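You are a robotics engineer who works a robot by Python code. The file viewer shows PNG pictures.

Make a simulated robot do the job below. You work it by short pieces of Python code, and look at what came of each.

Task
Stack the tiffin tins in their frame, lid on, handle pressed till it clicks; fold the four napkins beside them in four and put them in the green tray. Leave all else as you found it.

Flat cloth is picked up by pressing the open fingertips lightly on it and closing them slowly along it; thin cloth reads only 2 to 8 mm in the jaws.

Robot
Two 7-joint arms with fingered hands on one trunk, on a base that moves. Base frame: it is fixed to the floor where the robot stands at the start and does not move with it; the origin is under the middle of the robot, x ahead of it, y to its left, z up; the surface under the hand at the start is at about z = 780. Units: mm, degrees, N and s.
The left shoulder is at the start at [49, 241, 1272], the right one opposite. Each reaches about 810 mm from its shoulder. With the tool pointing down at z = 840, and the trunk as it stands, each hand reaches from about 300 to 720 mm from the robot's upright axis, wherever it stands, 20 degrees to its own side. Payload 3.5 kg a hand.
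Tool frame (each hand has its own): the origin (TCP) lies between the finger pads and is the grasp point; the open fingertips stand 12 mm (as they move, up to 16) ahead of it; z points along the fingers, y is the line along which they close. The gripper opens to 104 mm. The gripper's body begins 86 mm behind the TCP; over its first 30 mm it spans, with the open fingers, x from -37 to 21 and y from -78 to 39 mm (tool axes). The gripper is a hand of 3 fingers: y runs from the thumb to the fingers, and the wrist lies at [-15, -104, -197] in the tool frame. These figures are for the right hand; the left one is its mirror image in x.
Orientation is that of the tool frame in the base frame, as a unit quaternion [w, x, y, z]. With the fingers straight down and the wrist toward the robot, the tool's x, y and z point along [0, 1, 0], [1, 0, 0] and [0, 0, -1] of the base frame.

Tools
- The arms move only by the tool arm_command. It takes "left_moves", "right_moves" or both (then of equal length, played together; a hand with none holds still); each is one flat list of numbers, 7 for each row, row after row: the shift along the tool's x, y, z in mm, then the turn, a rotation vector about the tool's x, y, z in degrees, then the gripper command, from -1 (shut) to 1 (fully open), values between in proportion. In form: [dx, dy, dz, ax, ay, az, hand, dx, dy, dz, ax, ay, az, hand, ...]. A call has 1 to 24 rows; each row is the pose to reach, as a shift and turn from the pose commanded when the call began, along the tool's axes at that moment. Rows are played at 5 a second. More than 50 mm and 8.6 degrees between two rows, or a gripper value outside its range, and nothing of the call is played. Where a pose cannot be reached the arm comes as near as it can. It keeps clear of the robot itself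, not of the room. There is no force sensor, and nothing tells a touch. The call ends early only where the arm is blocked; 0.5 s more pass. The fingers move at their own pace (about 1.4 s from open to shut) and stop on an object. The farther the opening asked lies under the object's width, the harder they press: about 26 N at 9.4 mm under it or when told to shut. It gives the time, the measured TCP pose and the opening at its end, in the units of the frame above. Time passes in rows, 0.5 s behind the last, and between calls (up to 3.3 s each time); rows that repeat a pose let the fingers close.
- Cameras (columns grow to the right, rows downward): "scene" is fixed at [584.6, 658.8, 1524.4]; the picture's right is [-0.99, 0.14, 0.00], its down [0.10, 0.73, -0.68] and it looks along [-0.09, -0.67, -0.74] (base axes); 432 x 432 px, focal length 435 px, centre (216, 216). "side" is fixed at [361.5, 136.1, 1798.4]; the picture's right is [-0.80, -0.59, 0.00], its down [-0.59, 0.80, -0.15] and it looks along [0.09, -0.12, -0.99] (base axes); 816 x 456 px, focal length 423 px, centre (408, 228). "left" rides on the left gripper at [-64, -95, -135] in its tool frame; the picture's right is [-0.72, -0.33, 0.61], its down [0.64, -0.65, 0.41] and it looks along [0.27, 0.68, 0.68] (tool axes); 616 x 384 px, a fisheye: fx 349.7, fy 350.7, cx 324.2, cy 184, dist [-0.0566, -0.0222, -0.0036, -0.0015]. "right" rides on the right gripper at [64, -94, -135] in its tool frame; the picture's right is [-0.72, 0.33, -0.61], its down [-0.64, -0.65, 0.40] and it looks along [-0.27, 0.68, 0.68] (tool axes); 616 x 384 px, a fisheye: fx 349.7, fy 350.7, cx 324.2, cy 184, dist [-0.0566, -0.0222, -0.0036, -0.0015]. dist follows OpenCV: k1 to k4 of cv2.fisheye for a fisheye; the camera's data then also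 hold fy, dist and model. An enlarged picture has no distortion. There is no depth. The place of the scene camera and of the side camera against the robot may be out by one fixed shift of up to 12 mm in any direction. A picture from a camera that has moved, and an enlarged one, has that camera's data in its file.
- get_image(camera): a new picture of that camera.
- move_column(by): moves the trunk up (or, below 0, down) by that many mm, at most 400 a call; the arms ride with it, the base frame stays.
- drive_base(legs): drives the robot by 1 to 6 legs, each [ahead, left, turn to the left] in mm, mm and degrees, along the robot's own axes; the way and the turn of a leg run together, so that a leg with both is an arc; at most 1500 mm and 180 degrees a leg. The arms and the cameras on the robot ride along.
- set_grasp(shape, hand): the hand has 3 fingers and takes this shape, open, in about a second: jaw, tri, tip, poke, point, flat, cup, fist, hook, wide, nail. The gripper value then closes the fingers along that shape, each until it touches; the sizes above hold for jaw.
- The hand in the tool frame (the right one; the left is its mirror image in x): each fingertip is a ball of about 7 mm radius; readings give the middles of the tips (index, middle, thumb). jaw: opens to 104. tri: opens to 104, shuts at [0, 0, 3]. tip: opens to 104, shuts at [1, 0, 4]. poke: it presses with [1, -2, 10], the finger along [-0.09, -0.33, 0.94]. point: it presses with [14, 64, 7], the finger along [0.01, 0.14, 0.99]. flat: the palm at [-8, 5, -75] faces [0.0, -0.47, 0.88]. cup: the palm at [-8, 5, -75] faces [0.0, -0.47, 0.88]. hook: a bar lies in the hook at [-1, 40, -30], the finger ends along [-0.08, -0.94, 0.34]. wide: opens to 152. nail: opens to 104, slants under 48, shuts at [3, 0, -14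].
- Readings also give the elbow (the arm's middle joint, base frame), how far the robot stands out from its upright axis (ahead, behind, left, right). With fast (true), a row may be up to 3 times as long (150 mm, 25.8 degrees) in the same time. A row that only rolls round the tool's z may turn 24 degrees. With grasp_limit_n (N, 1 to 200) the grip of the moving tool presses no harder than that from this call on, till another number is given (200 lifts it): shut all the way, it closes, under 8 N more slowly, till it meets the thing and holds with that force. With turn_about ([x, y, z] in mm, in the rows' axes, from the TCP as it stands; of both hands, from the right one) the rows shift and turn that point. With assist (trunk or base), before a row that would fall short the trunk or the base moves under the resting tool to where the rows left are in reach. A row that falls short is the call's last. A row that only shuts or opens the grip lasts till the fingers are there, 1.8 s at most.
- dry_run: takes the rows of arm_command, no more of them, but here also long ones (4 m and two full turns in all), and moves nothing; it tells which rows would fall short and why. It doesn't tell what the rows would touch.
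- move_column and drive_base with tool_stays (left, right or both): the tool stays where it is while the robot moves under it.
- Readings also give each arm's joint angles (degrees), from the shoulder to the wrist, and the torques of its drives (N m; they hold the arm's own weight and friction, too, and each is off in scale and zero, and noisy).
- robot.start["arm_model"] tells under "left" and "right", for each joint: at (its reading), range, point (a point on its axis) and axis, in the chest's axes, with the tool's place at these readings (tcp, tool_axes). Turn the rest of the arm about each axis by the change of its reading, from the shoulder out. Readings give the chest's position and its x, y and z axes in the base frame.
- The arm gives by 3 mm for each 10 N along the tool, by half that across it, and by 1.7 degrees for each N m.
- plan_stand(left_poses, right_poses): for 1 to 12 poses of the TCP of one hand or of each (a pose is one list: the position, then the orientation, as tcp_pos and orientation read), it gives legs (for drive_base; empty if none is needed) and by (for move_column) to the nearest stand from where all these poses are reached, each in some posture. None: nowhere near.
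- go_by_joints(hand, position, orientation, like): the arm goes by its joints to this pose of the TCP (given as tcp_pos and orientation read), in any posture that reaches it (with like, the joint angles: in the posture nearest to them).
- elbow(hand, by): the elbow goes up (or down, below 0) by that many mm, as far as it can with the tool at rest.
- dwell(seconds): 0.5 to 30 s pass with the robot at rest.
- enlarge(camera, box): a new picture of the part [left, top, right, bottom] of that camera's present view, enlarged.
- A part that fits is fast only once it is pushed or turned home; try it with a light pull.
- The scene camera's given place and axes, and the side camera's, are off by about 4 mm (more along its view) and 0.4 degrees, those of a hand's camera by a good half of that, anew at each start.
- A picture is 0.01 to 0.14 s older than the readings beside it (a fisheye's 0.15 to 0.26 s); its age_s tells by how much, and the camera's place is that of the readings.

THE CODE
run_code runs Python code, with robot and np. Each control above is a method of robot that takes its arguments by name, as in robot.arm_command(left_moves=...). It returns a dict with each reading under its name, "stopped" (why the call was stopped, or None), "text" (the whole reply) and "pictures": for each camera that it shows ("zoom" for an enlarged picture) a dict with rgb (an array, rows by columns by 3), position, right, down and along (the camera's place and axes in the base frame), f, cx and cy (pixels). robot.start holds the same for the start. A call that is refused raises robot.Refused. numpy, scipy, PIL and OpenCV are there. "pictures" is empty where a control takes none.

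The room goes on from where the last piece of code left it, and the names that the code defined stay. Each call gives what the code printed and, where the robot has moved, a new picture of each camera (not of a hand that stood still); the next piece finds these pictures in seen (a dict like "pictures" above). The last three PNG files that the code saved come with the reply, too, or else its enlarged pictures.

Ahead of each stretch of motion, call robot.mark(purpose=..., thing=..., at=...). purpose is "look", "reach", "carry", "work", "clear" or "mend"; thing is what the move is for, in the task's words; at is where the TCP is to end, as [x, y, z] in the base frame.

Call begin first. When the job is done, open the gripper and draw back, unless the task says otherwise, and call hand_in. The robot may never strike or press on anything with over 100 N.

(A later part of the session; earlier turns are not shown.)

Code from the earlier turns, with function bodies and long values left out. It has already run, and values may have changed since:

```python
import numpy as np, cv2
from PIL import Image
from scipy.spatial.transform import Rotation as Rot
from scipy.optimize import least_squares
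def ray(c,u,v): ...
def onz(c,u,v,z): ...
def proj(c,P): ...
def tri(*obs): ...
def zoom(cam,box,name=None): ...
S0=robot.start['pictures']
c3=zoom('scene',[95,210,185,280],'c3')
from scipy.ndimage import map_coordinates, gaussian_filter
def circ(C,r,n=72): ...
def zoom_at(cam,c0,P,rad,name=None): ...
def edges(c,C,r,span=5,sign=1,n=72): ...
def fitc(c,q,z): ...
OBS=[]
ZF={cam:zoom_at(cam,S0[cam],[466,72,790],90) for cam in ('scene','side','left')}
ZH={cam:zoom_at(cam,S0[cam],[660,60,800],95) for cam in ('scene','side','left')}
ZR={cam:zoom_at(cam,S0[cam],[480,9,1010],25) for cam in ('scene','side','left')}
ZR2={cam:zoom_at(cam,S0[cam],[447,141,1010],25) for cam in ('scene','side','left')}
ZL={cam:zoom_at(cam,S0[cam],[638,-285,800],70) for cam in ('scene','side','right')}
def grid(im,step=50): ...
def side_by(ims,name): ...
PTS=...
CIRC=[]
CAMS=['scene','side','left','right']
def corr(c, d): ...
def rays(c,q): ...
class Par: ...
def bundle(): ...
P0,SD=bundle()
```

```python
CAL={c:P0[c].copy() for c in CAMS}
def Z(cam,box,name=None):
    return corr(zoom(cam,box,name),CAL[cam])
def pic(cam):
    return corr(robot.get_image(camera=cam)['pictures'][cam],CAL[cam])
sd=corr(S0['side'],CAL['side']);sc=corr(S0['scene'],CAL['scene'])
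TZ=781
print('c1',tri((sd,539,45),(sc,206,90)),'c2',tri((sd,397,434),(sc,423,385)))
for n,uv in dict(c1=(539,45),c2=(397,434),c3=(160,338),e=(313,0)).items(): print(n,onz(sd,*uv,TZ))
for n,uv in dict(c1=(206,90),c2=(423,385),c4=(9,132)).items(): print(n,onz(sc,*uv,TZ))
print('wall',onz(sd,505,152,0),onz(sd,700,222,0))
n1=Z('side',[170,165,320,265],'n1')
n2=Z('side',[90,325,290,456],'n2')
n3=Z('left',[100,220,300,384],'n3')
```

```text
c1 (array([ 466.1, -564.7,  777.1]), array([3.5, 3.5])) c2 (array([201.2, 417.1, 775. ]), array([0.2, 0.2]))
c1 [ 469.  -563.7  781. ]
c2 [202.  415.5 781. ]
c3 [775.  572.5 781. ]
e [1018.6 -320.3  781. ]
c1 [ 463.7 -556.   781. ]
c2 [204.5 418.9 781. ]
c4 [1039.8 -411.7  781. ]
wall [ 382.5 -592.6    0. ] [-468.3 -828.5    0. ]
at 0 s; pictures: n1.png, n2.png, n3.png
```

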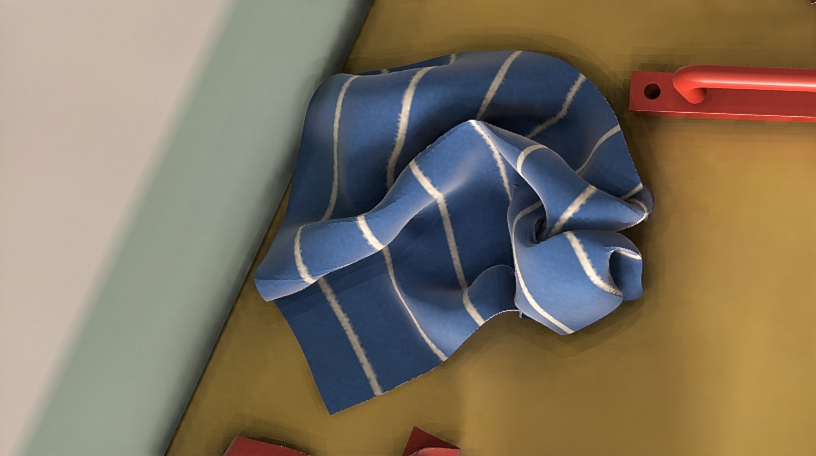

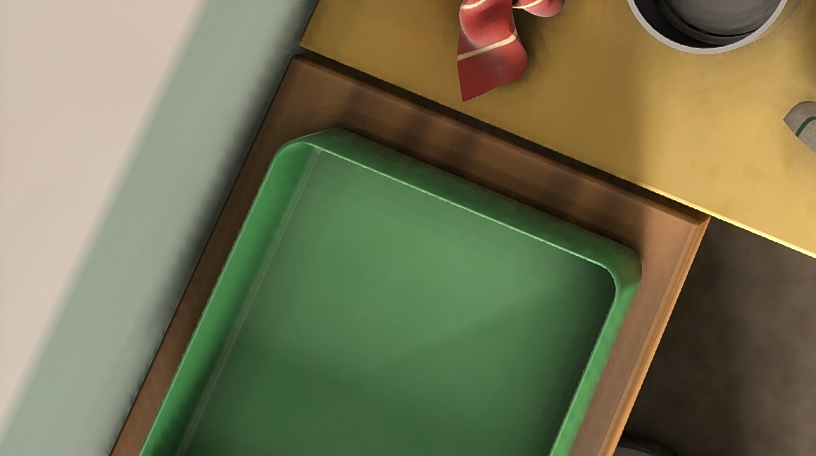

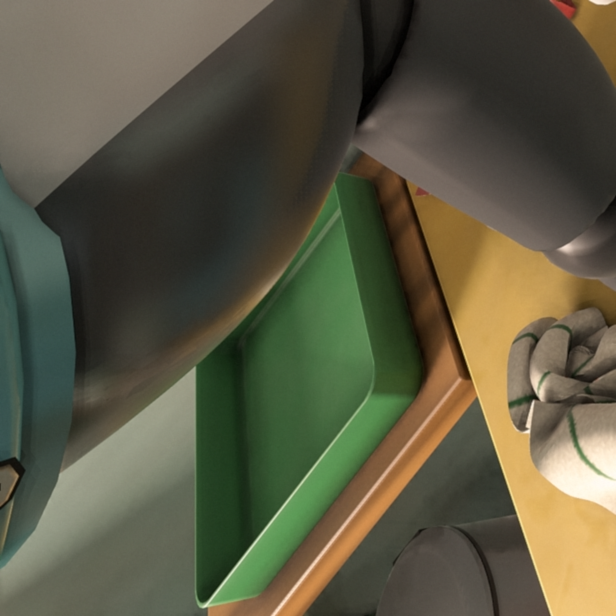

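```python
TH=np.radians(15.2);EU=np.array([np.cos(TH),np.sin(TH),0]);EV=np.array([-np.sin(TH),np.cos(TH),0]);EZ=np.array([0,0,1.])
def W(u,v,z): return u*EU+v*EV+z*EZ
def T(p): p=np.asarray(p,float); return np.stack([p@EU,p@EV,p@EZ],-1)
print('tray corner',T(tri((n2,610,275),(n3,372,385))[0]),'stool',T(tri((n2,708,220),(n3,473,378))[0]))
def ortho(c,ur,vr,z,s=1.0,step=50):
    # picture: up = +u, left = +v
    us=np.arange(ur[1],ur[0],-1/s);vs=np.arange(vr[1],vr[0],-1/s)
    U,V=np.meshgrid(us,vs,indexing='ij');P=U[...,None]*EU+V[...,None]*EV+z*EZ
    q=proj(c,P.reshape(-1,3)).reshape(*U.shape,2).astype(np.float32)
    im=cv2.remap(c['rgb'],q[...,0],q[...,1],cv2.INTER_CUBIC)
    for u in range(int(np.ceil(ur[0]/step))*step,int(ur[1]),step):
        y=int((ur[1]-u)*s);cv2.line(im,(0,y),(8,y),(255,255,255),1);cv2.putText(im,str(u),(9,y+4),0,0.4,(255,255,255),1)
        for v in range(int(np.ceil(vr[0]/step))*step,int(vr[1]),step):
            cv2.drawMarker(im,(int((vr[1]-v)*s),y),(0,255,255),cv2.MARKER_CROSS,5,1)
    for v in range(int(np.ceil(vr[0]/step))*step,int(vr[1]),step):
        x=int((vr[1]-v)*s);cv2.line(im,(x,0),(x,8),(255,255,255),1);cv2.putText(im,str(v),(x-12,20),0,0.4,(255,255,255),1)
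    return im
Image.fromarray(ortho(sd,(100,950),(-720,760),TZ,1.0)).save('o.png')
for k in('tA','tB','tC','tD','plate','lid'): print(k,T([*P0[k],0]))
for k in('hole1','hole2','r1t','r2t'): print(k,T(P0[k]))
def Rdown(yaw,tilt=0,roll=0):
    # yaw: direction of tool y in base (deg); tilt>0: fingers lean toward +tool y (wrist goes back)
    R=np.array([[0,1,0],[1,0,0],[0,0,-1.]])
    return Rot.from_euler('z',yaw,degrees=True).as_matrix()@R@Rot.from_euler('x',-tilt,degrees=True).as_matrix()@Rot.from_euler('y',roll,degrees=True).as_matrix()
def quat(R): q=Rot.from_matrix(R).as_quat(); return [q[3],q[0],q[1],q[2]]
def q2R(q): return Rot.from_quat([q[1],q[2],q[3],q[0]]).as_matrix()
def pose(p,R): return [float(x) for x in list(p)+quat(R)]
F=np.array([*P0['plate'],0])
rp=[pose([*P0['tA'],812],Rdown(16)),pose([*P0['tB'],812],Rdown(16)),pose([*P0['tC'],812],Rdown(16)),pose([*P0['lid'],800],Rdown(16)),pose(F+[0,0,820],Rdown(16)),pose(F+[0,0,1050],Rdown(16))]
lp=[pose([*P0['tD'],812],Rdown(16)),pose(F+[0,0,820],Rdown(16)),pose(F+[0,0,1050],Rdown(16))]
r=robot.plan_stand(left_poses=lp,right_poses=rp);print(r['text'])
```

```text
tray corner [632.6 395.7 824.6] stool [601.1 356.7 774.1]
tA [ 475.5 -263.8    0. ]
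tB [ 403.4 -463.6    0. ]
tC [ 701.8 -399.4    0. ]
tD [651.4 194.2   0. ]
plate [475.2 -54.    0. ]
lid [ 548.3 -442.9    0. ]
hole1 [ 605.8 -146.2  793.6]
hole2 [ 734.8 -102.5  793.6]
r1t [ 476.1 -122.1 1007.4]
r2t [ 474.2   13.9 1007.4]
legs: [[75.0, 0.0, 0.0]]
by: -200.0
at 0 s; pictures: scene, side, o.png
```

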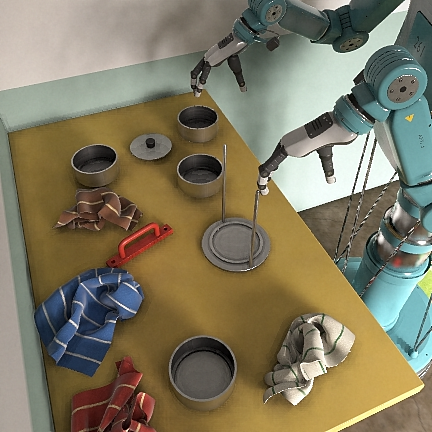

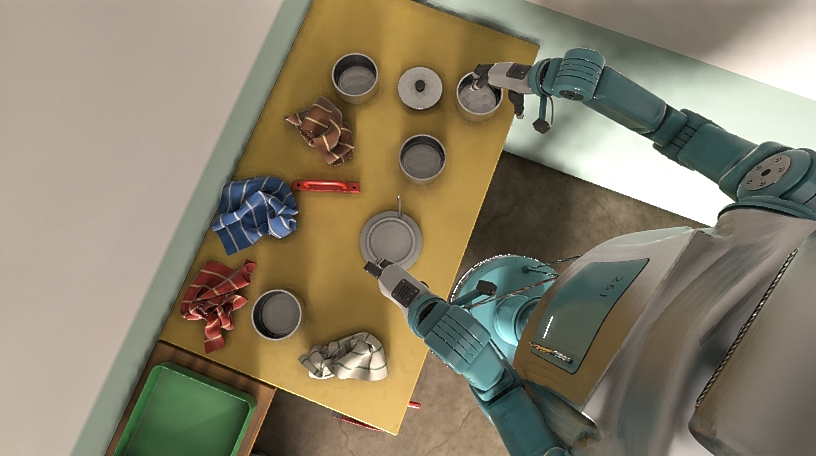

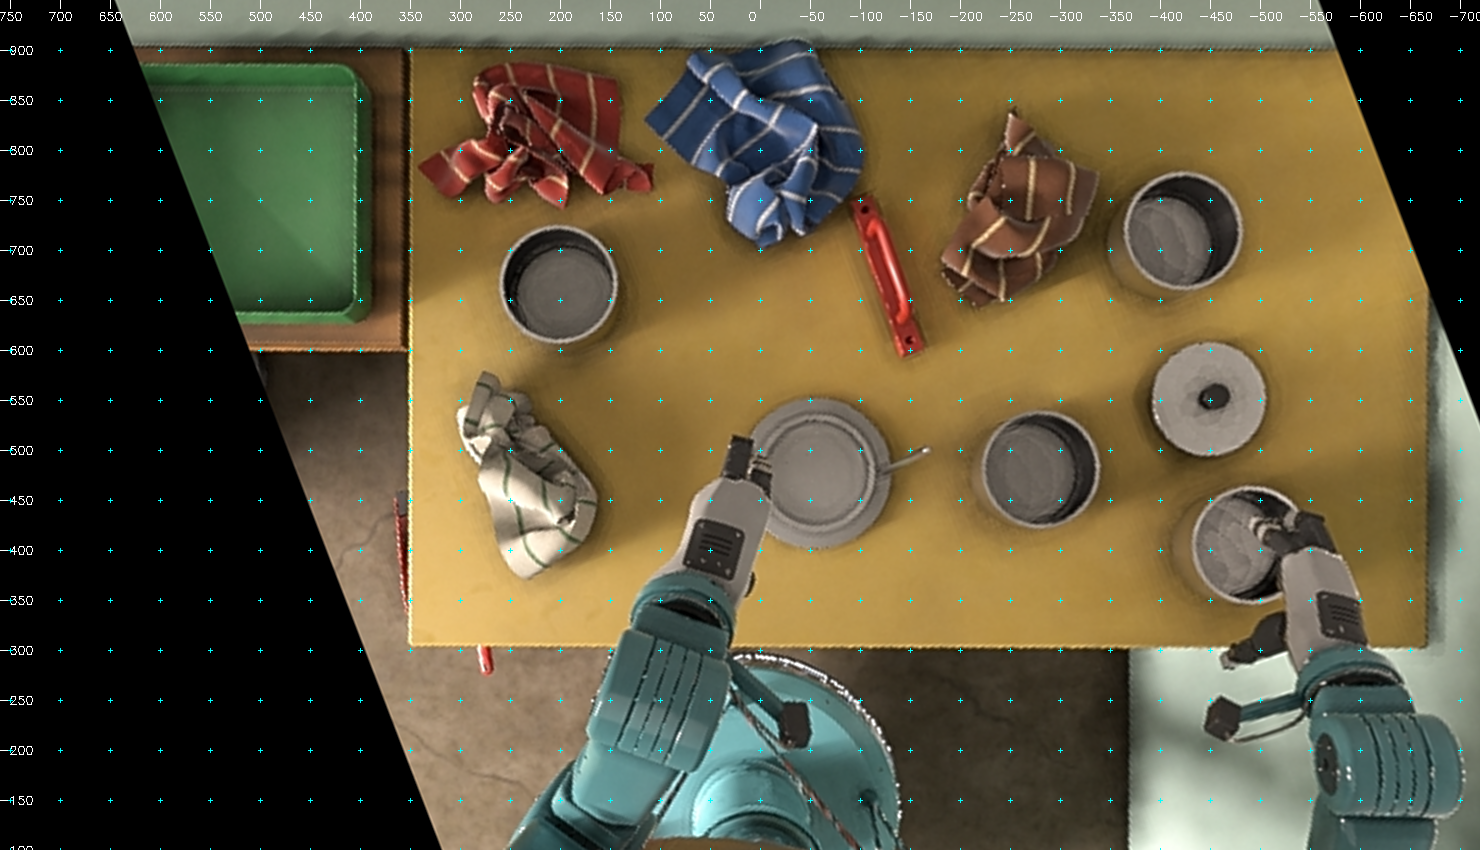

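```python
m1=Z('scene',[290,60,432,400],'m1')
m2=Z('side',[310,220,600,456],'m2')
m3=Z('left',[150,300,616,384],'m3')
print(robot.start['text'])
```

```text
time: 0.0
left_tcp_pos: [385.7, 138.0, 1016.5]
left_orientation: [0.0, 0.707, 0.707, 0.0]
left_width: 103.7
left_shape: jaw
left_fingertips: [[-6.4, 58.1, 3.2], [11.3, 59.4, 4.3], [0.6, -59.7, 2.0]]
left_joint angles: [14.3, -8.1, -18.4, 139.6, -16.8, -114.4, 6.1]
left_joint torques: [5.22, -2.9, -0.13, 3.81, -0.05, 0.57, 0.02]
left_elbow: [126.0, 189.0, 984.0]
right_tcp_pos: [457.8, -296.3, 934.7]
right_orientation: [0.001, 0.708, 0.706, 0.001]
right_width: 103.6
right_shape: jaw
right_fingertips: [[5.7, 58.7, 3.4], [-10.6, 59.1, 4.3], [0.7, -58.8, 1.4]]
right_joint angles: [12.2, 32.5, -7.4, 119.5, 23.7, -83.3, 21.3]
right_joint torques: [9.93, 7.53, 3.76, 4.51, -0.21, 0.81, 0.04]
right_elbow: [111.0, -400.0, 1022.0]
trunk travel left (down, up): [-368.0, 386.0]
robot x, y, heading: [2.1, -1.0, 0.1]
stands out: [530.0, 240.0, 300.0, 470.0]
chest position: [28.6, -0.0, 1273.8]
chest axes: [[0.9968, 0.0, -0.0795], [0.0, 1.0, 0.0], [0.0795, 0.0, 0.9968]]
at 0 s; pictures: m1.png, m2.png, m3.png
```

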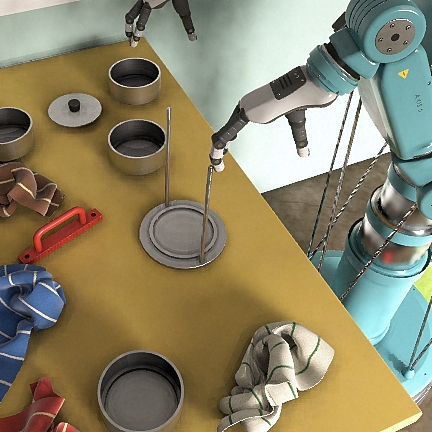

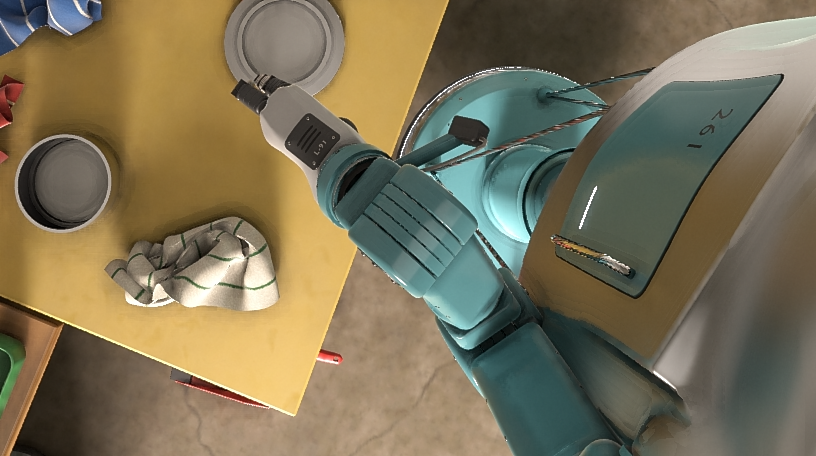

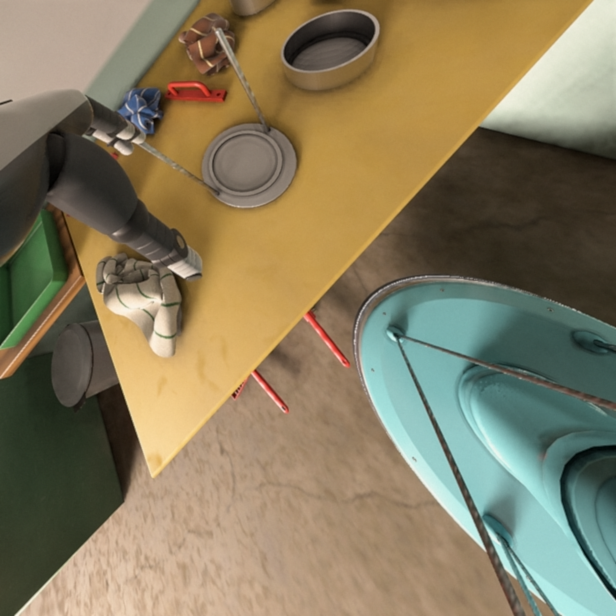

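```python
print('handle1',T(onz(m3,346,364,15)),T(onz(m3,310,316,15)))
print('handle2',T(onz(m3,285,410,15)),T(onz(m3,256,375,15)),T(tri((m3,285,410),(m2,338,359))[0]),tri((m3,285,410),(m2,338,359))[1])
print('pan',T(onz(m3,237,396,15)),T(onz(m2,270,408,15)),T(onz(m2,172,378,15)))
print('bin',T(onz(m3,72,365,300)),T(onz(m3,72,406,300)),T(onz(m3,110,385,0)))
print('leftwall?',T(onz(m3,123,502,0)),T(onz(m3,15,615,0)),T(onz(m3,98,398,0)))
print('anchors',tri((m3,585,340),(m2,545,95)), onz(m3,393,333,250),onz(m3,495,525,250))
AM=robot.start['arm_model']
def fk(side,q):
    m=AM[side];R=np.eye(3);t=np.zeros(3);pts=[];axs=[]
    for i in range(7):
        p=R@np.array(m['point'][i])+t;a=R@np.array(m['axis'][i]);a/=np.linalg.norm(a)
        pts.append(p);axs.append(a)
        Ri=Rot.from_rotvec(a*np.radians(q[i]-m['at'][i])).as_matrix()
        R=Ri@R;t=Ri@(t-p)+p
    Rt=R@np.array(m['tool_axes']).T
    return R@np.array(m['tcp'])+t,Rt,np.array(pts),np.array(axs)
for s in('left','right'):
    p,R,pts,ax=fk(s,AM[s]['at']);print(s,np.linalg.norm(pts[3]-pts[1]),np.linalg.norm(pts[5]-pts[3]),(pts-p)@R)
```

```text
handle1 [166.3 208.4  15. ] [293.4 179.   15. ]
handle2 [191.1 465.3  15. ] [293.4 477.1  15. ] [197.5 441.6  72.1] [1. 1.]
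pan [293.  586.8  15. ] [288.6 595.2  15. ] [499.5 613.4  15. ]
bin [ 725.2 1036.5  300. ] [ 614.2 1085.9  300. ] [ 647.6 1168.3    0. ]
leftwall? [ 328.2 1285.     0. ] [ 341.2 2077.4    0. ] [ 651.2 1270.7    0. ]
anchors (array([  66.7, -173.8,  233.7]), array([0.7, 0.7])) [162.   74.6 250. ] [-81.1 161.2 250. ]
left 302.91540073096314 279.87942046531396 [[  35.4 -337.  -256. ]
 [ 102.4 -337.  -256.1]
 [  89.8 -321.9 -167.8]
 [  51.3 -260.1   32.5]
 [  33.3 -194.4  -31.7]
 [  15.1 -104.4 -197.3]
 [  15.1  -71.4 -153.3]]
right 302.98625381360125 279.90666301465563 [[ 122.2 -408.5 -338.7]
 [  55.2 -408.4 -338.7]
 [   6.5 -398.4 -263.1]
 [-104.  -346.6  -88.4]
 [ -83.6 -257.7 -109.6]
 [ -15.2 -104.5 -197.2]
 [ -15.1  -71.4 -153.3]]
at 0 s; pictures: none, as the robot has not moved
```

```python
ST=dict(robot.start)
def chest(st=None):
    st=st or ST
    return np.array(st['chest position']),np.array(st['chest axes']).T
def ik(side,p,R,Cp,CR,q0=None,it=60,mid=0.02):
    m=AM[side];rg=np.array(m['range']);q=np.array(q0 if q0 is not None else AM['right']['at'],float)
    pl=CR.T@(np.array(p)-Cp);Rl=CR.T@R
    def f(q):
        pp,RR,pts,ax=fk(side,q)
        lim=np.maximum(0,np.abs(q-rg.mean(1))-(rg[:,1]-rg[:,0])/2+15)
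        return np.r_[pp-pl,200*Rot.from_matrix(RR@Rl.T).as_rotvec(),0.004*(q-q00),0.02*lim]
    q00=q.copy()
    s=least_squares(f,np.clip(q,rg[:,0]+.01,rg[:,1]-.01),bounds=(rg[:,0],rg[:,1]),max_nfev=it)
    e=np.linalg.norm(s.fun[:6]);q=s.x
    pts=fk(side,q)[2]
    return q,e,np.min(np.minimum(q-rg[:,0],rg[:,1]-q)),(CR@pts.T).T+Cp
def stand(u,v,hd,dz=0,pitch=4.56):
    Rz=Rot.from_euler('z',hd,degrees=True).as_matrix()
    return W(u,v,0)+Rz@np.array([28.6,0,1273.8+dz]),Rz@Rot.from_euler('y',pitch,degrees=True).as_matrix()
tests=[('right','tA',[*P0['tA'],812],Rdown(16)),('right','tB',[*P0['tB'],812],Rdown(0)),('right','tC',[*P0['tC'],812],Rdown(0)),('left','tD',[*P0['tD'],812],Rdown(25)),
('right','Flo',F+[0,0,820],Rdown(16)),('right','Fhi',F+[0,0,1060],Rdown(16)),('left','Fhi',F+[0,0,1050],Rdown(16)),('right','hand',[680,56,828],Rdown(-56)),('right','hand',[680,56,828],Rdown(124)),('left','hand',[680,56,828],Rdown(-56))]
for s in [(0,0,0,0),(0,0,0,-150),(40,-80,15,0),(60,-100,15,-40),(40,-80,15,-80)]:
    print(s)
    for side,n,p,R in tests:
        q,e,mg,pts=ik(side,p,R,*stand(*s));print('  ',side,n,round(e,1),round(mg),q.round(0),T(pts[3]).round(0))
```

```text
(0, 0, 0, 0)
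   right tA 0.0 34 [ 25.  11. -28.  84.  12. -61.  11.] [  95. -323. 1001.]
   right tB 0.0 52 [ 16.  29. -11.  87.  24. -57.  10.] [  23. -402. 1016.]
   right tC 85.5 9 [ 66.   3. -61.  11.  40. -21.  23.] [ 250. -305. 1141.]
   left tD 0.0 43 [ 30.  20. -13.  69.   3. -60.  34.] [ 279.  273. 1027.]
   right Flo 0.0 14 [ 28.  -9. -46.  75.  -9. -66.  34.] [ 131. -215. 1009.]
   right Fhi 0.0 17 [ 69.   2. -65.  98.  31. -98.  58.] [ 255. -302. 1151.]
   left Fhi 0.0 3 [  71.   21.  -69.  113.   34. -112.   87.] [ 393.  226. 1165.]
   right hand 98.5 0 [ 68. -23. -90.  13.  33. -59. 110.] [ 252. -168. 1154.]
   right hand 133.7 9 [  71.  -12.  -79.   11.  106.  -55. -113.] [ 266. -229. 1164.]
   left hand 45.1 9 [ 68.  -4. -63.  11.  90. -37. -61.] [ 361.  103. 1148.]
(0, 0, 0, -150)
   right tA 0.0 29 [ 37.  18. -31. 103.  22. -86.  20.] [ 134. -368.  889.]
   right tB 0.0 32 [ 23.  35.  -6. 107.  31. -83.  14.] [  43. -436.  895.]
   right tC 43.8 9 [ 78.   0. -30.  11.  23. -39.   9.] [ 273. -311. 1059.]
   left tD 0.0 29 [ 37.  25. -11.  90.  10. -86.  32.] [307. 293. 905.]
   right Flo 0.0 24 [ 53.   1. -63.  94.  16. -90.  52.] [ 215. -287.  932.]
   right Fhi 0.0 8 [  89.   -2.  -58.   92.   48. -107.   58.] [ 283. -292. 1111.]
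   left Fhi 0.0 6 [ 104.   22.  -77.  108.   66. -109.   94.] [ 408.  228. 1178.]
   right hand 68.5 0 [ 83. -23. -90.  19.  44. -75. 104.] [ 274. -174. 1071.]
   right hand 106.8 9 [  84.  -12.  -71.   11.  102.  -70. -106.] [ 283. -232. 1079.]
   left hand 12.3 9 [ 82.  -4. -59.  11.  85. -55. -52.] [ 383.   98. 1071.]
(40, -80, 15, 0)
   right tA 0.0 36 [  8.  22. -28. 108.   1. -68.  34.] [ 131. -422.  990.]
   right tB 0.0 29 [-17.  36.   1. 115.  14. -58.  35.] [  24. -500. 1036.]
   right tC 0.0 26 [ 55.  11. -18.  28.   9. -41.  21.] [ 333. -369. 1102.]
   left tD 0.0 39 [ 37.  16. -22.  62.  10. -55.  26.] [ 271.  232. 1041.]
   right Flo 0.0 16 [ 17.  -7. -44.  89. -21. -75.  45.] [ 174. -267.  987.]
   right Fhi 0.0 4 [  71.    7.  -70.  111.   32. -111.   79.] [ 368. -333. 1159.]
   left Fhi 0.0 4 [  67.   17.  -68.  119.   32. -111.   79.] [ 358.  220. 1145.]
   right hand 52.1 3 [ 66. -20. -70.  11.  18. -72. 115.] [ 334. -192. 1152.]
   right hand 70.5 9 [  69.   -5.  -61.   11.   92.  -63. -107.] [ 363. -272. 1156.]
   left hand 43.0 9 [ 67. -12. -68.  11.  94. -40. -68.] [ 351.   71. 1148.]
(60, -100, 15, -40)
   right tA 0.0 26 [  6.  17. -26. 118.  -2. -78.  31.] [ 138. -419.  941.]
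   right tB 0.0 18 [-21.  41.   2. 126.  13. -65.  41.] [  32. -537. 1014.]
   right tC 0.0 37 [ 45.  14. -18.  56.   7. -58.  25.] [ 318. -405. 1024.]
   left tD 0.0 42 [ 33.  19. -16.  76.  11. -64.  22.] [269. 230. 991.]
   right Flo 0.0 20 [ 25.  -3. -57.  95. -15. -88.  55.] [ 228. -304.  957.]
   right Fhi 0.0 6 [  85.    5.  -77.  111.   47. -109.   92.] [ 408. -340. 1191.]
   left Fhi 0.0 6 [  81.   22.  -74.  125.   47. -109.   90.] [ 393.  229. 1174.]
   right hand 36.6 0 [ 72. -23. -89.  12.  40. -78. 116.] [ 354. -197. 1129.]
   right hand 50.2 9 [  72.   -7.  -61.   11.   92.  -68. -103.] [ 388. -282. 1133.]
   left hand 14.1 9 [ 70. -11. -57.  11.  84. -50. -66.] [ 381.   58. 1126.]
(40, -80, 15, -80)
   right tA 0.0 24 [ 11.  20. -23. 120.   5. -84.  29.] [ 146. -415.  910.]
   right tB 0.0 16 [-15.  30.  13. 128.  20. -75.  24.] [  29. -477.  940.]
   right tC 0.0 38 [ 51.  15. -17.  53.  10. -61.  21.] [ 317. -393. 1008.]
   left tD 0.0 40 [ 38.  17. -17.  76.  10. -70.  23.] [274. 240. 965.]
   right Flo 0.0 22 [ 31.   0. -55. 100.  -8. -93.  53.] [ 236. -299.  929.]
   right Fhi 0.0 7 [  91.    8.  -74.  109.   53. -108.   87.] [ 390. -339. 1179.]
   left Fhi 0.0 6 [  88.   18.  -73.  118.   53. -109.   88.] [ 384.  228. 1169.]
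   right hand 33.1 0 [ 73. -23. -54.  11.   7. -82. 109.] [ 345. -183. 1109.]
   right hand 52.5 9 [  77.   -4.  -66.   11.   98.  -72. -102.] [ 376. -272. 1112.]
   left hand 22.2 9 [ 75. -12. -64.  11.  89. -50. -62.] [ 365.   70. 1106.]
at 0 s; pictures: none, as the robot has not moved
```

```python
from scipy.interpolate import PchipInterpolator
CMD={s:[np.array(ST[s+'_tcp_pos']),q2R(ST[s+'_orientation']),1.0] for s in('left','right')}
def meas(s): return np.array(ST[s+'_tcp_pos']),q2R(ST[s+'_orientation'])
def resync(sides=('left','right')):
    for s in sides: CMD[s][0],CMD[s][1]=meas(s)
def upd(r):
    for k,v in r.items():
        if k!='pictures': ST[k]=v
    return r
def show(sides=('left','right')):
    for s in sides:
        p,R=meas(s);e=p-CMD[s][0];a=np.degrees(Rot.from_matrix(R@CMD[s][1].T).as_rotvec())
        print(s,'uvz',T(p),'err',T(e),'rot',T(a),'w',ST[s+'_width'],'q',np.round(ST[s+'_joint angles']),'elb',T(ST[s+'_elbow']).round())
    print('t',ST['time'],'base',T([*ST['robot x, y, heading'][:2],0])[:2],ST['robot x, y, heading'][2],'chest',T(ST['chest position']),'stopped',ST.get('stopped'))
def wp(p=None,R=None,g=None,v=45): return dict(p=p,R=R,g=g,v=v)
def dense(start,wps,N=60):
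    ps=[start[0]];Rs=[start[1]];gs=[start[2]];vs=[]
    for w in wps:
        ps.append(ps[-1] if w['p'] is None else np.array(w['p'],float));Rs.append(Rs[-1] if w['R'] is None else w['R']);gs.append(gs[-1] if w['g'] is None else w['g']);vs.append(w['v'])
    return np.array(ps),Rs,np.array(gs),vs
def plan(paths,start=None,amax=7.5,ease=True):
    # paths: {side:[wp..]} of equal length, played together; returns {side:[(p,R,g)..]}
    start=start or CMD
    D={s:dense(start[s],w) for s,w in paths.items()};n=len(next(iter(paths.values())))
    seg=np.zeros(n)
    for s,(ps,Rs,gs,vs) in D.items():
        for i in range(n):
            seg[i]=max(seg[i],np.linalg.norm(ps[i+1]-ps[i]),5*np.degrees(Rot.from_matrix(Rs[i+1]@Rs[i].T).magnitude()),20*abs(gs[i+1]-gs[i]),1e-3)
    t=np.r_[0,np.cumsum(seg)];tt=np.concatenate([np.linspace(t[i],t[i+1],80,endpoint=False) for i in range(n)]+[[t[-1]]])
    idx=np.minimum(np.arange(len(tt)-1)//80,n-1);cost=np.zeros(len(tt)-1);F_={}
    for s,(ps,Rs,gs,vs) in D.items():
        Rm=Rs[len(Rs)//2]
        rv=np.array([Rot.from_matrix(R@Rm.T).as_rotvec() for R in Rs])
        f=PchipInterpolator(t,np.c_[T(ps),rv,gs]);F_[s]=(f,Rm);X=f(tt)
        da=np.degrees((Rot.from_rotvec(X[1:,3:6])*Rot.from_rotvec(X[:-1,3:6]).inv()).magnitude())
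        cost=np.maximum(cost,np.maximum.reduce([np.linalg.norm(np.diff(X[:,:3],axis=0),axis=1)/np.array(vs)[idx],da/amax,np.abs(np.diff(X[:,6]))/0.35]))
    c=np.r_[0,np.cumsum(cost+1e-9)];tot=c[-1]
    if ease and tot>2:
        m=int(np.ceil(tot+0.9));w=np.ones(m);w[0]=0.6;w[-1]=0.5
    else: m=max(1,int(np.ceil(tot-1e-3)));w=np.ones(m)
    ts=np.interp(np.cumsum(w)/w.sum()*tot,c,tt);out={}
    for s,(f,Rm) in F_.items():
        X=f(ts);out[s]=[(W(*x[:3]),Rot.from_rotvec(x[3:6]).as_matrix()@Rm,float(np.clip(x[6],-1,1))) for x in X]
    return out
def rows_of(s,seq):
    p0,R0,_=CMD[s];o=[]
    for p,R,g in seq: o+=list(R0.T@(p-p0))+list(np.degrees(Rot.from_matrix(R0.T@R).as_rotvec()))+[g]
    return [round(float(x),3) for x in o]
def pad(seqs):
    n=max(len(v) for v in seqs.values())
    return {s:list(v)+[v[-1]]*(n-len(v)) for s,v in seqs.items()}
def play(seqs,**kw):
    seqs=pad(seqs);n=len(next(iter(seqs.values())))
    k=int(np.ceil(n/24));b=np.linspace(0,n,k+1).round().astype(int)
    for i in range(k):
        r=upd(robot.arm_command(**{s+'_moves':rows_of(s,v[b[i]:b[i+1]]) for s,v in seqs.items()},**kw))
        for s,v in seqs.items(): CMD[s]=list(v[b[i+1]-1])
        if r['stopped']:
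            print('STOPPED',r['text'][:900]);resync(list(seqs));return False
    return True
def dry(seqs):
    seqs=pad(seqs);n=len(next(iter(seqs.values())))
    ii=np.unique(np.linspace(0,n-1,min(n,24)).round().astype(int))
    r=robot.dry_run(**{s+'_moves':rows_of(s,[v[i] for i in ii]) for s,v in seqs.items()});print(n,'rows:',r['text'][:900]);return r
def go(left=None,right=None,**kw):
    return play(plan({s:w for s,w in(('left',left),('right',right)) if w}),**kw)
def RT(yaw=0,tilt=0,roll=0): return Rdown(yaw+15.2,tilt,roll)
FU,FV=T(F)[:2];RF=RT(0.8)
tB=np.array([*P0['tB'],0]);tA=np.array([*P0['tA'],0]);tC=np.array([*P0['tC'],0]);tD=np.array([*P0['tD'],0])
s=plan({'right':[wp(tB+[0,0,865],RT(-10)),wp(tB+[0,0,818],v=20),wp(tB+[0,0,860]),wp(W(365,-260,885)),wp(W(365,-110,860),RF),wp(W(390,FV,850)),wp(W(FU,FV,848),v=25),wp(W(FU,FV,824),v=10)]})
dry(s)
s=plan({'left':[wp(CMD['left'][0]+[-3,15,10]),wp(tD+[0,0,900],RT(10)),wp(tD+[0,0,818],v=20),wp(tD+[0,0,900]),wp(W(540,80,1055)),wp(W(FU,FV,1055),RF),wp(W(FU,FV,910))]})
dry(s);
```

```text
22 rows: every row is in reach
right fingertips at the last pose, as now bent (base frame): [[527.0, 94.0, 821.0], [532.0, 78.0, 820.0], [416.0, 56.0, 822.0]]
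27 rows: left hand would fall short: row 1 (row 1: the arm would meet the robot's body; short by 16.0 mm and 0.0 degrees; another posture of the arm reaches the last pose; with assist the robot looks for a place from which the rows are in reach)
left fingertips at the last pose, as now bent (base frame): [[530.0, 83.0, 907.0], [526.0, 99.0, 906.0], [416.0, 56.0, 908.0]]
at 0 s; pictures: scene, side
```

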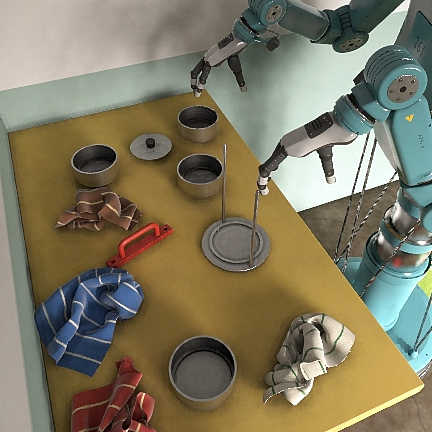

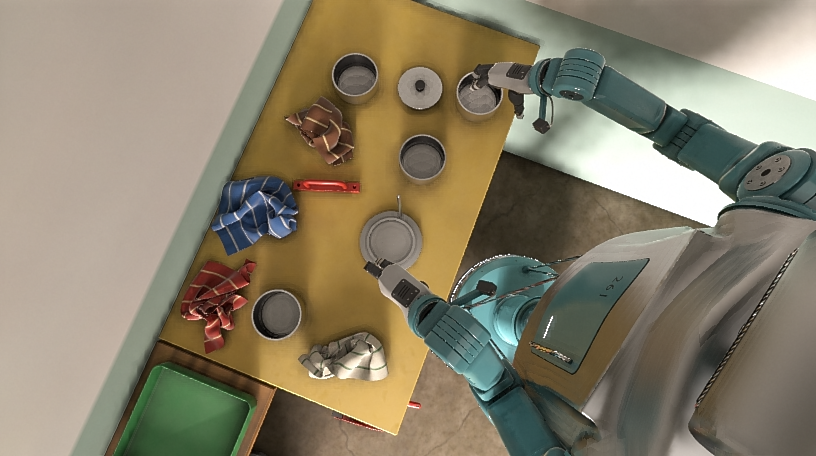

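```python
import io,contextlib
for d in ([0,20,0],[0,20,5],[3,30,8],[0,40,3],[-3,30,0]):
    s=plan({'left':[wp(CMD['left'][0]+d),wp(tD+[-60,-60,960],RT(0)),wp(tD+[0,0,880],RT(10))]})
    print(d,(s['left'][0][0]-CMD['left'][0]));dry(s)
```

```text
[0, 20, 0] [ 1.2 25.2 -0.1]
9 rows: every row is in reach
left fingertips at the last pose, as now bent (base frame): [[633.0, 377.0, 877.0], [626.0, 393.0, 876.0], [524.0, 333.0, 878.0]]
[0, 20, 5] [ 1.1 24.7  4.9]
9 rows: every row is in reach
left fingertips at the last pose, as now bent (base frame): [[633.0, 377.0, 877.0], [626.0, 393.0, 876.0], [524.0, 333.0, 878.0]]
[3, 30, 8] [ 1.6 24.5  7.4]
9 rows: left hand would fall short: row 1 (row 1: the arm would meet the robot's body; short by 11.0 mm and 0.0 degrees; another posture of the arm reaches the last pose; with assist the robot looks for a place from which the rows are in reach)
left fingertips at the last pose, as now bent (base frame): [[633.0, 377.0, 877.0], [626.0, 393.0, 876.0], [524.0, 333.0, 878.0]]
[0, 40, 3] [-1.5 25.7  2.5]
9 rows: every row is in reach
left fingertips at the last pose, as now bent (base frame): [[633.0, 377.0, 877.0], [626.0, 393.0, 876.0], [524.0, 333.0, 878.0]]
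[-3, 30, 0] [-3.1 25.6  0. ]
9 rows: every row is in reach
left fingertips at the last pose, as now bent (base frame): [[633.0, 377.0, 877.0], [626.0, 393.0, 876.0], [524.0, 333.0, 878.0]]
at 0 s; pictures: scene, side
```

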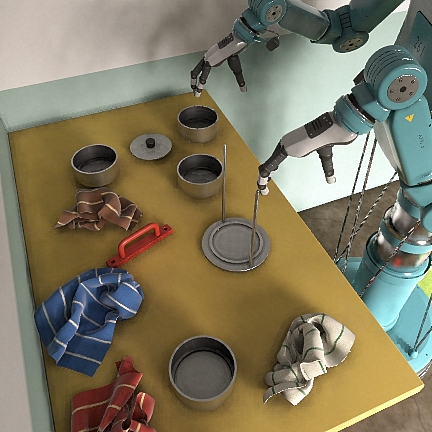

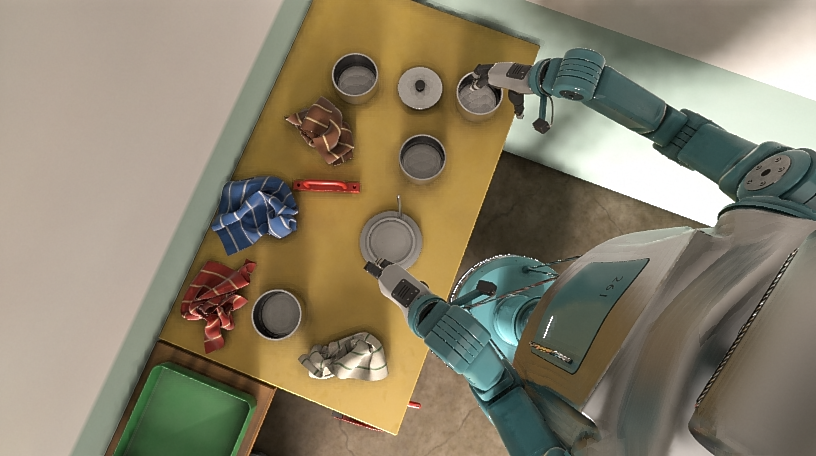

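```python
sL=plan({'left':[wp(CMD['left'][0]+[-3,32,3]),wp(tD+[-60,-60,960],RT(0)),wp(tD+[0,0,875],RT(5))]})
sR=plan({'right':[wp(tB+[0,0,870],RT(-8),v=25)]})
r=dry({**sL,**sR})
if 'every row' in r['text']:
    robot.mark(purpose='reach',thing='tiffin tins',at=list(tB+[0,0,870]))
    play({**sL,**sR})
    upd(robot.set_grasp(shape='wide',hand='right'))
    show();print(ST['right_fingertips'])
```

```text
9 rows: every row is in reach
left fingertips at the last pose, as now bent (base frame): [[634.0, 373.0, 872.0], [629.0, 389.0, 871.0], [522.0, 338.0, 873.0]]
right fingertips at the last pose, as now bent (base frame): [[568.0, -328.0, 867.0], [571.0, -345.0, 866.0], [452.0, -349.0, 868.0]]
left uvz [651.6 194.4 874.7] err [ 0.1  0.2 -0.3] rot [ 0.2 -0.  -0.1] w 103.7 q [ 30.  15.  -1.  80.   3. -71.  18.] elb [ 277.  256. 1022.]
right uvz [ 403.4 -464.1  870. ] err [ 0.  -0.5  0. ] rot [-0.  -0.2 -0.2] w 149.0 q [ 18.  34.  -9.  95.  33. -65.   4.] elb [  22. -426. 1032.]
t 3.4 base [ 1.8 -1.5] 0.1 chest [  27.6   -7.5 1274. ] stopped None
[[5.9, 80.0, -12.6], [-11.3, 79.7, -10.8], [0.0, -83.0, -13.5]]
at 3 s; pictures: scene, right, left, side
```

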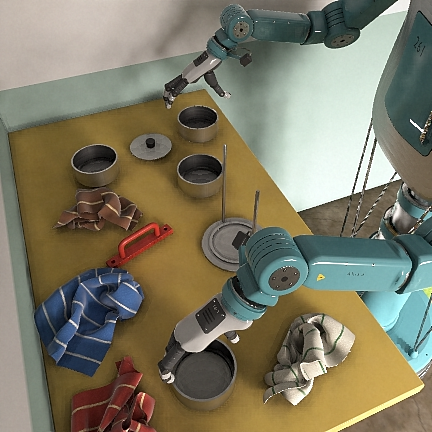

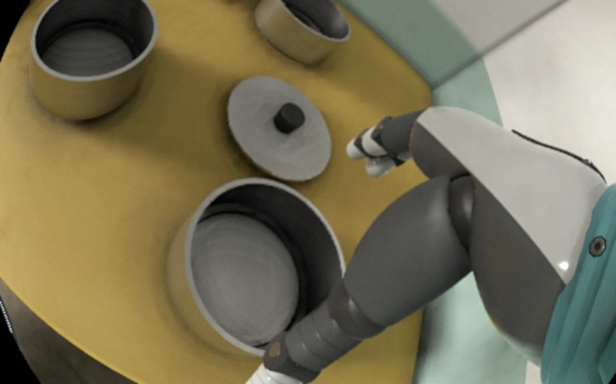

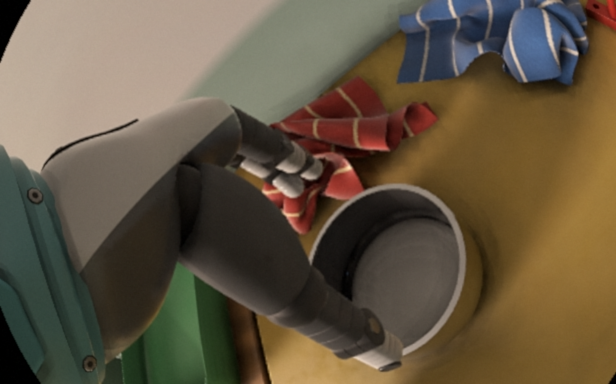

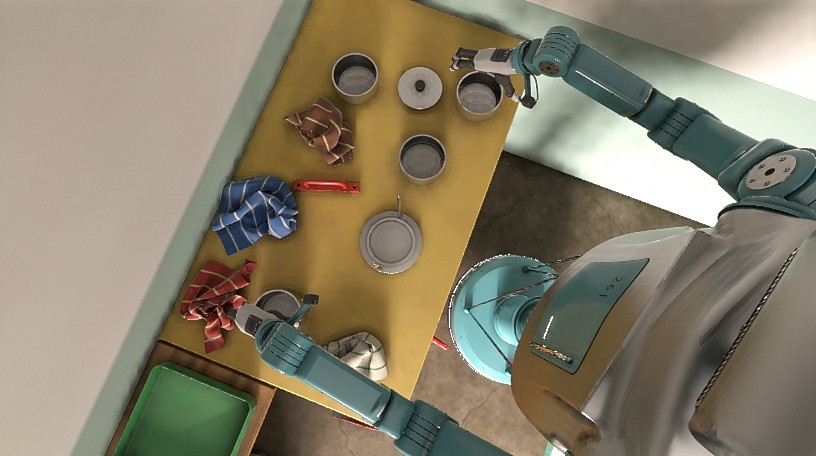

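```python
def rawzoom_at(cam,P,rad,name=None):
    c0=robot.get_image(camera=cam)['pictures'][cam]
    return zoom_at(cam,c0,P,rad,name)
def rimfit(z,cam,C,r,sign,spans=(4,2,1.2)):
    c=corr(z,CAL[cam]);C=np.array(C,float)
    for sp in spans:
        q=edges(c,C,r,sp,sign);x,ok=fitc(c,q,C[2]);C[:2]=x[:2]
    return x,q[ok]
tiles=[]
for t,cam in (('tB','right'),('tA','right'),('tD','left'),('tC','right')):
    C=[*P0[t],P0['tz'][0]];z=rawzoom_at(cam,C,66)
    xi,qi=rimfit(z,cam,C,52.4,1);xo,qo=rimfit(z,cam,C,56,-1);print(t,cam,xi,len(qi),xo,len(qo),P0[t])
    CIRC+= [(t,'ri',cam,z,qi[::2]),(t,'ro',cam,z,qo[::2])]
    im=z['rgb'].copy()
    for p in np.vstack([qi,qo]): cv2.circle(im,tuple(int(round(k)) for k in p),2,(255,0,0),-1)
    tiles.append(cv2.resize(im,(400,400)))
C=[*P0['lid'],P0['lid_z'][0]];z=rawzoom_at('right',C,66);x,q=rimfit(z,'right',C,55.8,-1);print(x,len(q));CIRC.append(('lid','lid_r','right',z,q[::2]))
Image.fromarray(np.hstack(tiles)).save('t.png')
P1,SD=bundle()
for k in P1: print(k,P1[k].round(2).tolist(),SD[k].round(1).tolist())
fl=Z('side',[410,310,470,370],'fl')
```

```text
tB right [ 511.1 -341.5   52.4] 52 [ 511.2 -341.5   56. ] 52 [ 510.9 -341.6]
tA right [ 528.  -129.8   52.2] 72 [ 528.2 -129.8   56. ] 72 [ 528.  -129.9]
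tD left [577.7 358.7  52.4] 49 [577.8 358.7  56. ] 53 [577.7 358.2]
tC right [ 782.2 -201.1   52.5] 54 [ 782.2 -201.2   56. ] 54 [ 782.  -201.4]
[ 645.6 -283.5   55.9] 72
cost 43.79757882708244 1437
scene [-12.09, -1.56, -3.57, -0.09, -0.13, -0.38] [0.9, 1.3, 1.3, 0.0, 0.0, 0.0]
side [-8.87, -5.36, 5.25, -0.25, -0.11, 0.25] [1.3, 1.3, 1.5, 0.1, 0.1, 0.1]
left [0.0, 1.48, 0.68, -0.15, 0.2, -0.07] [1.0, 0.9, 1.1, 0.0, 0.1, 0.1]
right [-0.11, -0.7, -1.56, -0.0, -0.4, -0.33] [1.0, 0.8, 1.2, 0.0, 0.0, 0.0]
shift [10.68, -0.09, 1.08] [2.3, 2.4, 3.4]
hole1 [622.4, 19.01, 794.07] [0.8, 0.6, 1.5]
hole2 [735.22, 95.14, 794.07] [0.8, 0.7, 1.5]
k1 [606.26, 21.18, 794.06] [0.8, 0.7, 1.5]
k2 [618.38, 3.46, 794.06] [0.8, 0.6, 1.5]
k3 [738.57, 109.85, 794.03] [0.8, 0.7, 1.5]
k4 [750.61, 92.9, 793.98] [0.8, 0.7, 1.5]
k1b [606.9, 21.37, 782.55] [0.8, 0.7, 1.5]
r1b [491.06, 8.28, 787.89] [0.8, 0.7, 1.6]
r2b [453.23, 138.77, 787.81] [0.8, 0.7, 1.6]
r1t [491.0, 8.13, 1007.52] [0.8, 0.7, 1.4]
r2t [453.38, 138.69, 1007.53] [0.8, 0.7, 1.4]
knob [644.93, -282.1, 809.3] [0.9, 0.6, 1.5]
tA [527.72, -128.68] [0.8, 0.6]
tB [510.83, -340.3] [0.9, 0.6]
tC [781.62, -199.79] [0.8, 0.6]
tD [576.78, 359.21] [0.7, 0.7]
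plate [472.22, 73.52] [0.7, 0.6]
lid [645.07, -282.12] [0.9, 0.6]
tz [832.31] [1.4]
ri [52.35] [0.1]
ro [55.97] [0.1]
plate_r [74.71] [0.1]
plate_z [787.79] [1.5]
lid_r [55.79] [0.1]
lid_z [791.84] [1.4]
at 3 s; pictures: t.png, fl.png
```

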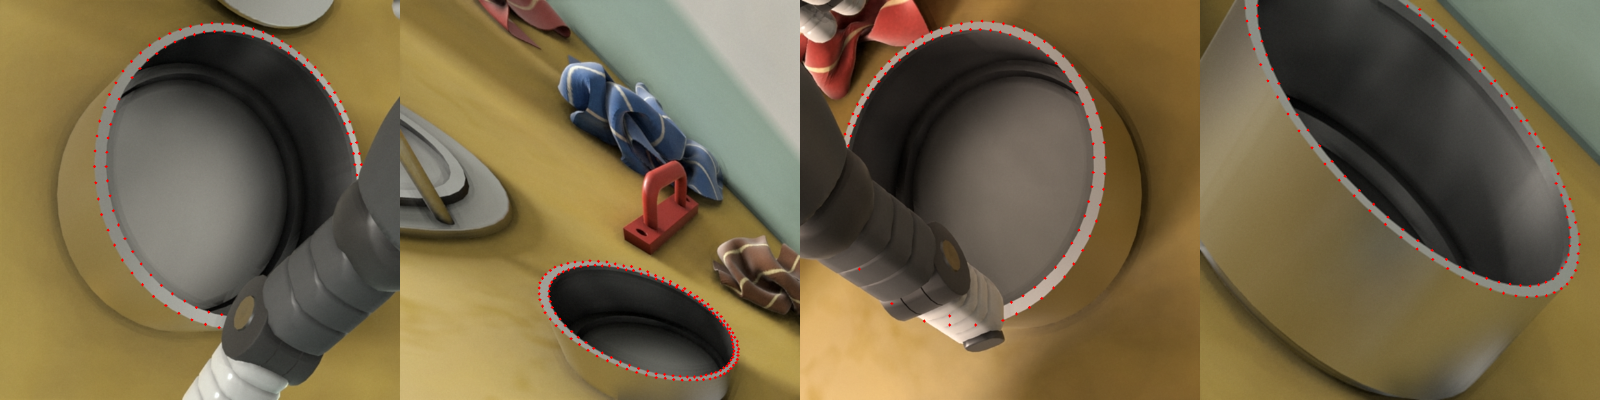

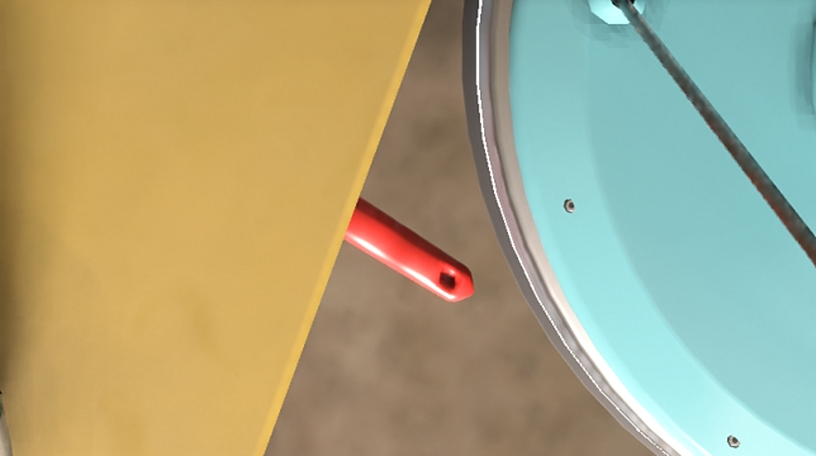

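```python
CAL={c:P1[c].copy() for c in CAMS}
tB=np.array([*P1['tB'],0]);tA=np.array([*P1['tA'],0]);tC=np.array([*P1['tC'],0]);tD=np.array([*P1['tD'],0]);F=np.array([*P1['plate'],0]);FU,FV=T(F)[:2]
print('brush end',T(tri((fl,462,287),(corr(m3,np.zeros(6)),346,364))[0]))
def grip(side,g,n=1,**kw):
    p,R,_=CMD[side];return play({side:[(p,R,g)]*n},**kw)
robot.mark(purpose='reach',thing='tiffin tin',at=list(tB+[0,0,816]))
s=plan({'right':[wp(tB+[0,0,816],v=22)]})
s['right'].append((s['right'][-1][0],s['right'][-1][1],-1.0))
play(s,grasp_limit_n=15)
show(['right']);print(ST['right_fingertips'])
```

```text
brush end [173.8 195.5  84.4]
right uvz [ 403.6 -462.6  816.4] err [-0.1 -0.3  0.4] rot [-0.  -0.2 -0.2] w 110.9 q [ 16.  31. -11.  87.  32. -56.   1.] elb [  23. -411. 1022.]
t 7.2 base [ 1.8 -1.5] 0.1 chest [  27.4   -7.3 1274. ] stopped None
[[5.8, 63.8, -0.4], [-11.0, 59.2, 3.4], [-0.5, -60.6, -0.1]]
at 7 s; pictures: scene, right, side
```

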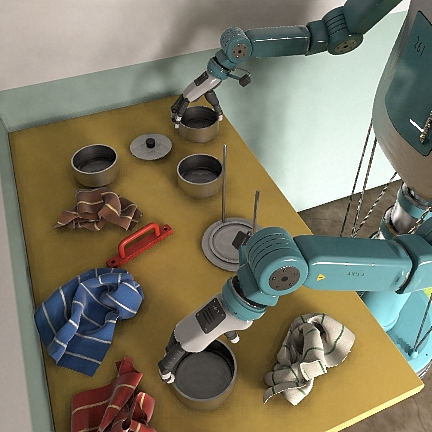

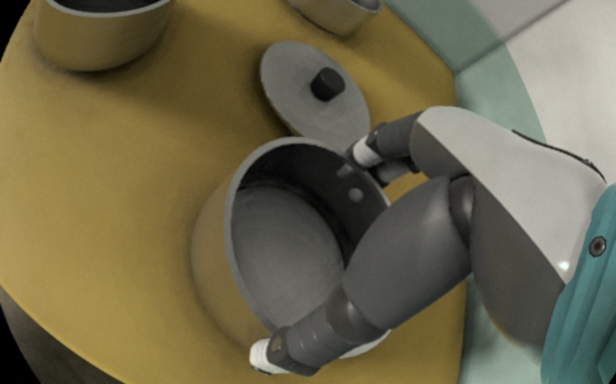

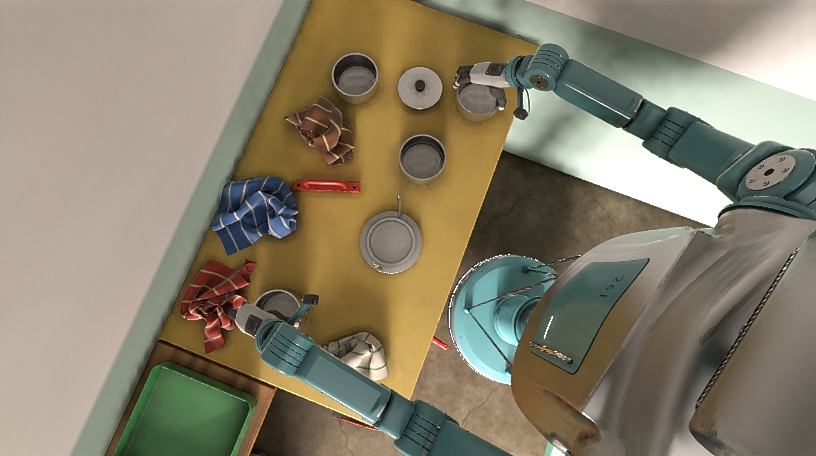

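```python
def basis(tx,ty): return Rot.from_rotvec(np.radians([tx,ty,0])).as_matrix()
def edges3(c,C,B,r,span,sign,n=72,thr=0.8):
    g=gaussian_filter(c['rgb'].astype(float)[...,2],1.0);out=[];rs=np.arange(r-span,r+span,0.1)
    for t in np.linspace(0,2*np.pi,n,endpoint=False):
        q=proj(c,np.array(C)+np.outer(rs,B@[np.cos(t),np.sin(t),0]))
        if q.min()<2 or q[:,0].max()>g.shape[1]-3 or q[:,1].max()>g.shape[0]-3: continue
        dv=sign*np.gradient(map_coordinates(g,[q[:,1],q[:,0]],order=1));i=np.argmax(dv)
        if 0<i<len(rs)-1 and dv[i]>thr: out.append(q[i])
    return np.array(out).reshape(-1,2)
def fit3(C,cams,radii=((52.35,1),(55.97,-1)),spans=(5,3,1.5,1.0),tilt=True,name='t',zfix=False):
    V=[corr(rawzoom_at(c,C,radii[-1][0]+14),CAL[c]) for c in cams]
    x=np.array([*C,0,0],float);x0=x.copy()
    for sp in spans:
        E=[(c,r,edges3(c,x[:3],basis(*x[3:]),r,sp,sg)) for c in V for r,sg in radii]
        def f(x):
            n=basis(*x[3:])[:,2];res=[]
            for c,r,q in E:
                if len(q)==0: continue
                d=rays(c,q);X=c['position']+d*((x[:3]-c['position'])@n/(d@n))[:,None]
                res+=list(np.linalg.norm(X-x[:3],axis=1)-r)
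            return np.r_[res,x[3:]*(0.05 if tilt else 50),(x[2]-x0[2])*(50 if zfix else 0.02)]
        x=least_squares(f,x,loss='cauchy',f_scale=0.3).x
    r=f(x)[:-3];tl=[]
    for c in V:
        im=c['rgb'].copy()
        for rr,_ in radii:
            a=np.linspace(0,6.283,48);P=x[:3]+rr*(basis(*x[3:])@np.stack([np.cos(a),np.sin(a),0*a])).T
            for p in proj(c,P): cv2.circle(im,tuple(int(round(k)) for k in p),1,(255,0,0),-1)
        tl.append(cv2.resize(im,(int(im.shape[1]*460/im.shape[0]),460)))
    if name: Image.fromarray(np.hstack(tl)).save(name+'.png')
    print('fit uvz',T(x[:3]).round(2).tolist(),'tilt about u,v',T([*x[3:],0])[:2],'inliers',(np.abs(r)<0.5).sum(),'/',len(r))
    return x
x=fit3(tB+[0,0,832.3],['right','side','scene'],name=None)
p,R=meas('right');off=R.T@(x[:3]-p);print('in hand',off)
tgt=F-RF@off;tu,tv=T(tgt)[:2]
s=plan({'right':[wp(CMD['right'][0]+[0,0,42],v=25),wp(W(365,-290,880)),wp(W(362,-115,858),RF),wp(W(392,tv,846),v=35),wp(W(tu,tv,842),v=25)]})
r=dry(s)
if 'every row' in r['text']:
    robot.mark(purpose='carry',thing='tiffin tin',at=list(W(tu,tv,842)))
    play(s);show(['right'])
    p,R=meas('right');x=fit3(p+R@off,['right','side','scene']);print('frame',FU,FV)
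```

```text
fit uvz [403.28, -461.88, 832.33] tilt about u,v [-0.1 -0.1] inliers 235 / 244
in hand [  0.7  -0.4 -15.9]
16 rows: every row is in reach
right fingertips at the last pose, as now bent (base frame): [[531.0, 96.0, 842.0], [532.0, 79.0, 838.0], [415.0, 56.0, 842.0]]
right uvz [475.  -53.4 842.3] err [-0.4  0.1  0.3] rot [0.1 0.1 0.1] w 109.5 q [ 37.  -2. -59.  79.   1. -71.  46.] elb [ 162. -255. 1027.]
t 10.9 base [ 1.8 -1.5] 0.1 chest [  27.6   -7.5 1273.9] stopped None
fit uvz [474.11, -52.85, 855.89] tilt about u,v [-1.7  1.3] inliers 231 / 248
frame 474.98203739250505 -52.85982044285693
at 11 s; pictures: scene, right, side, t.png
```

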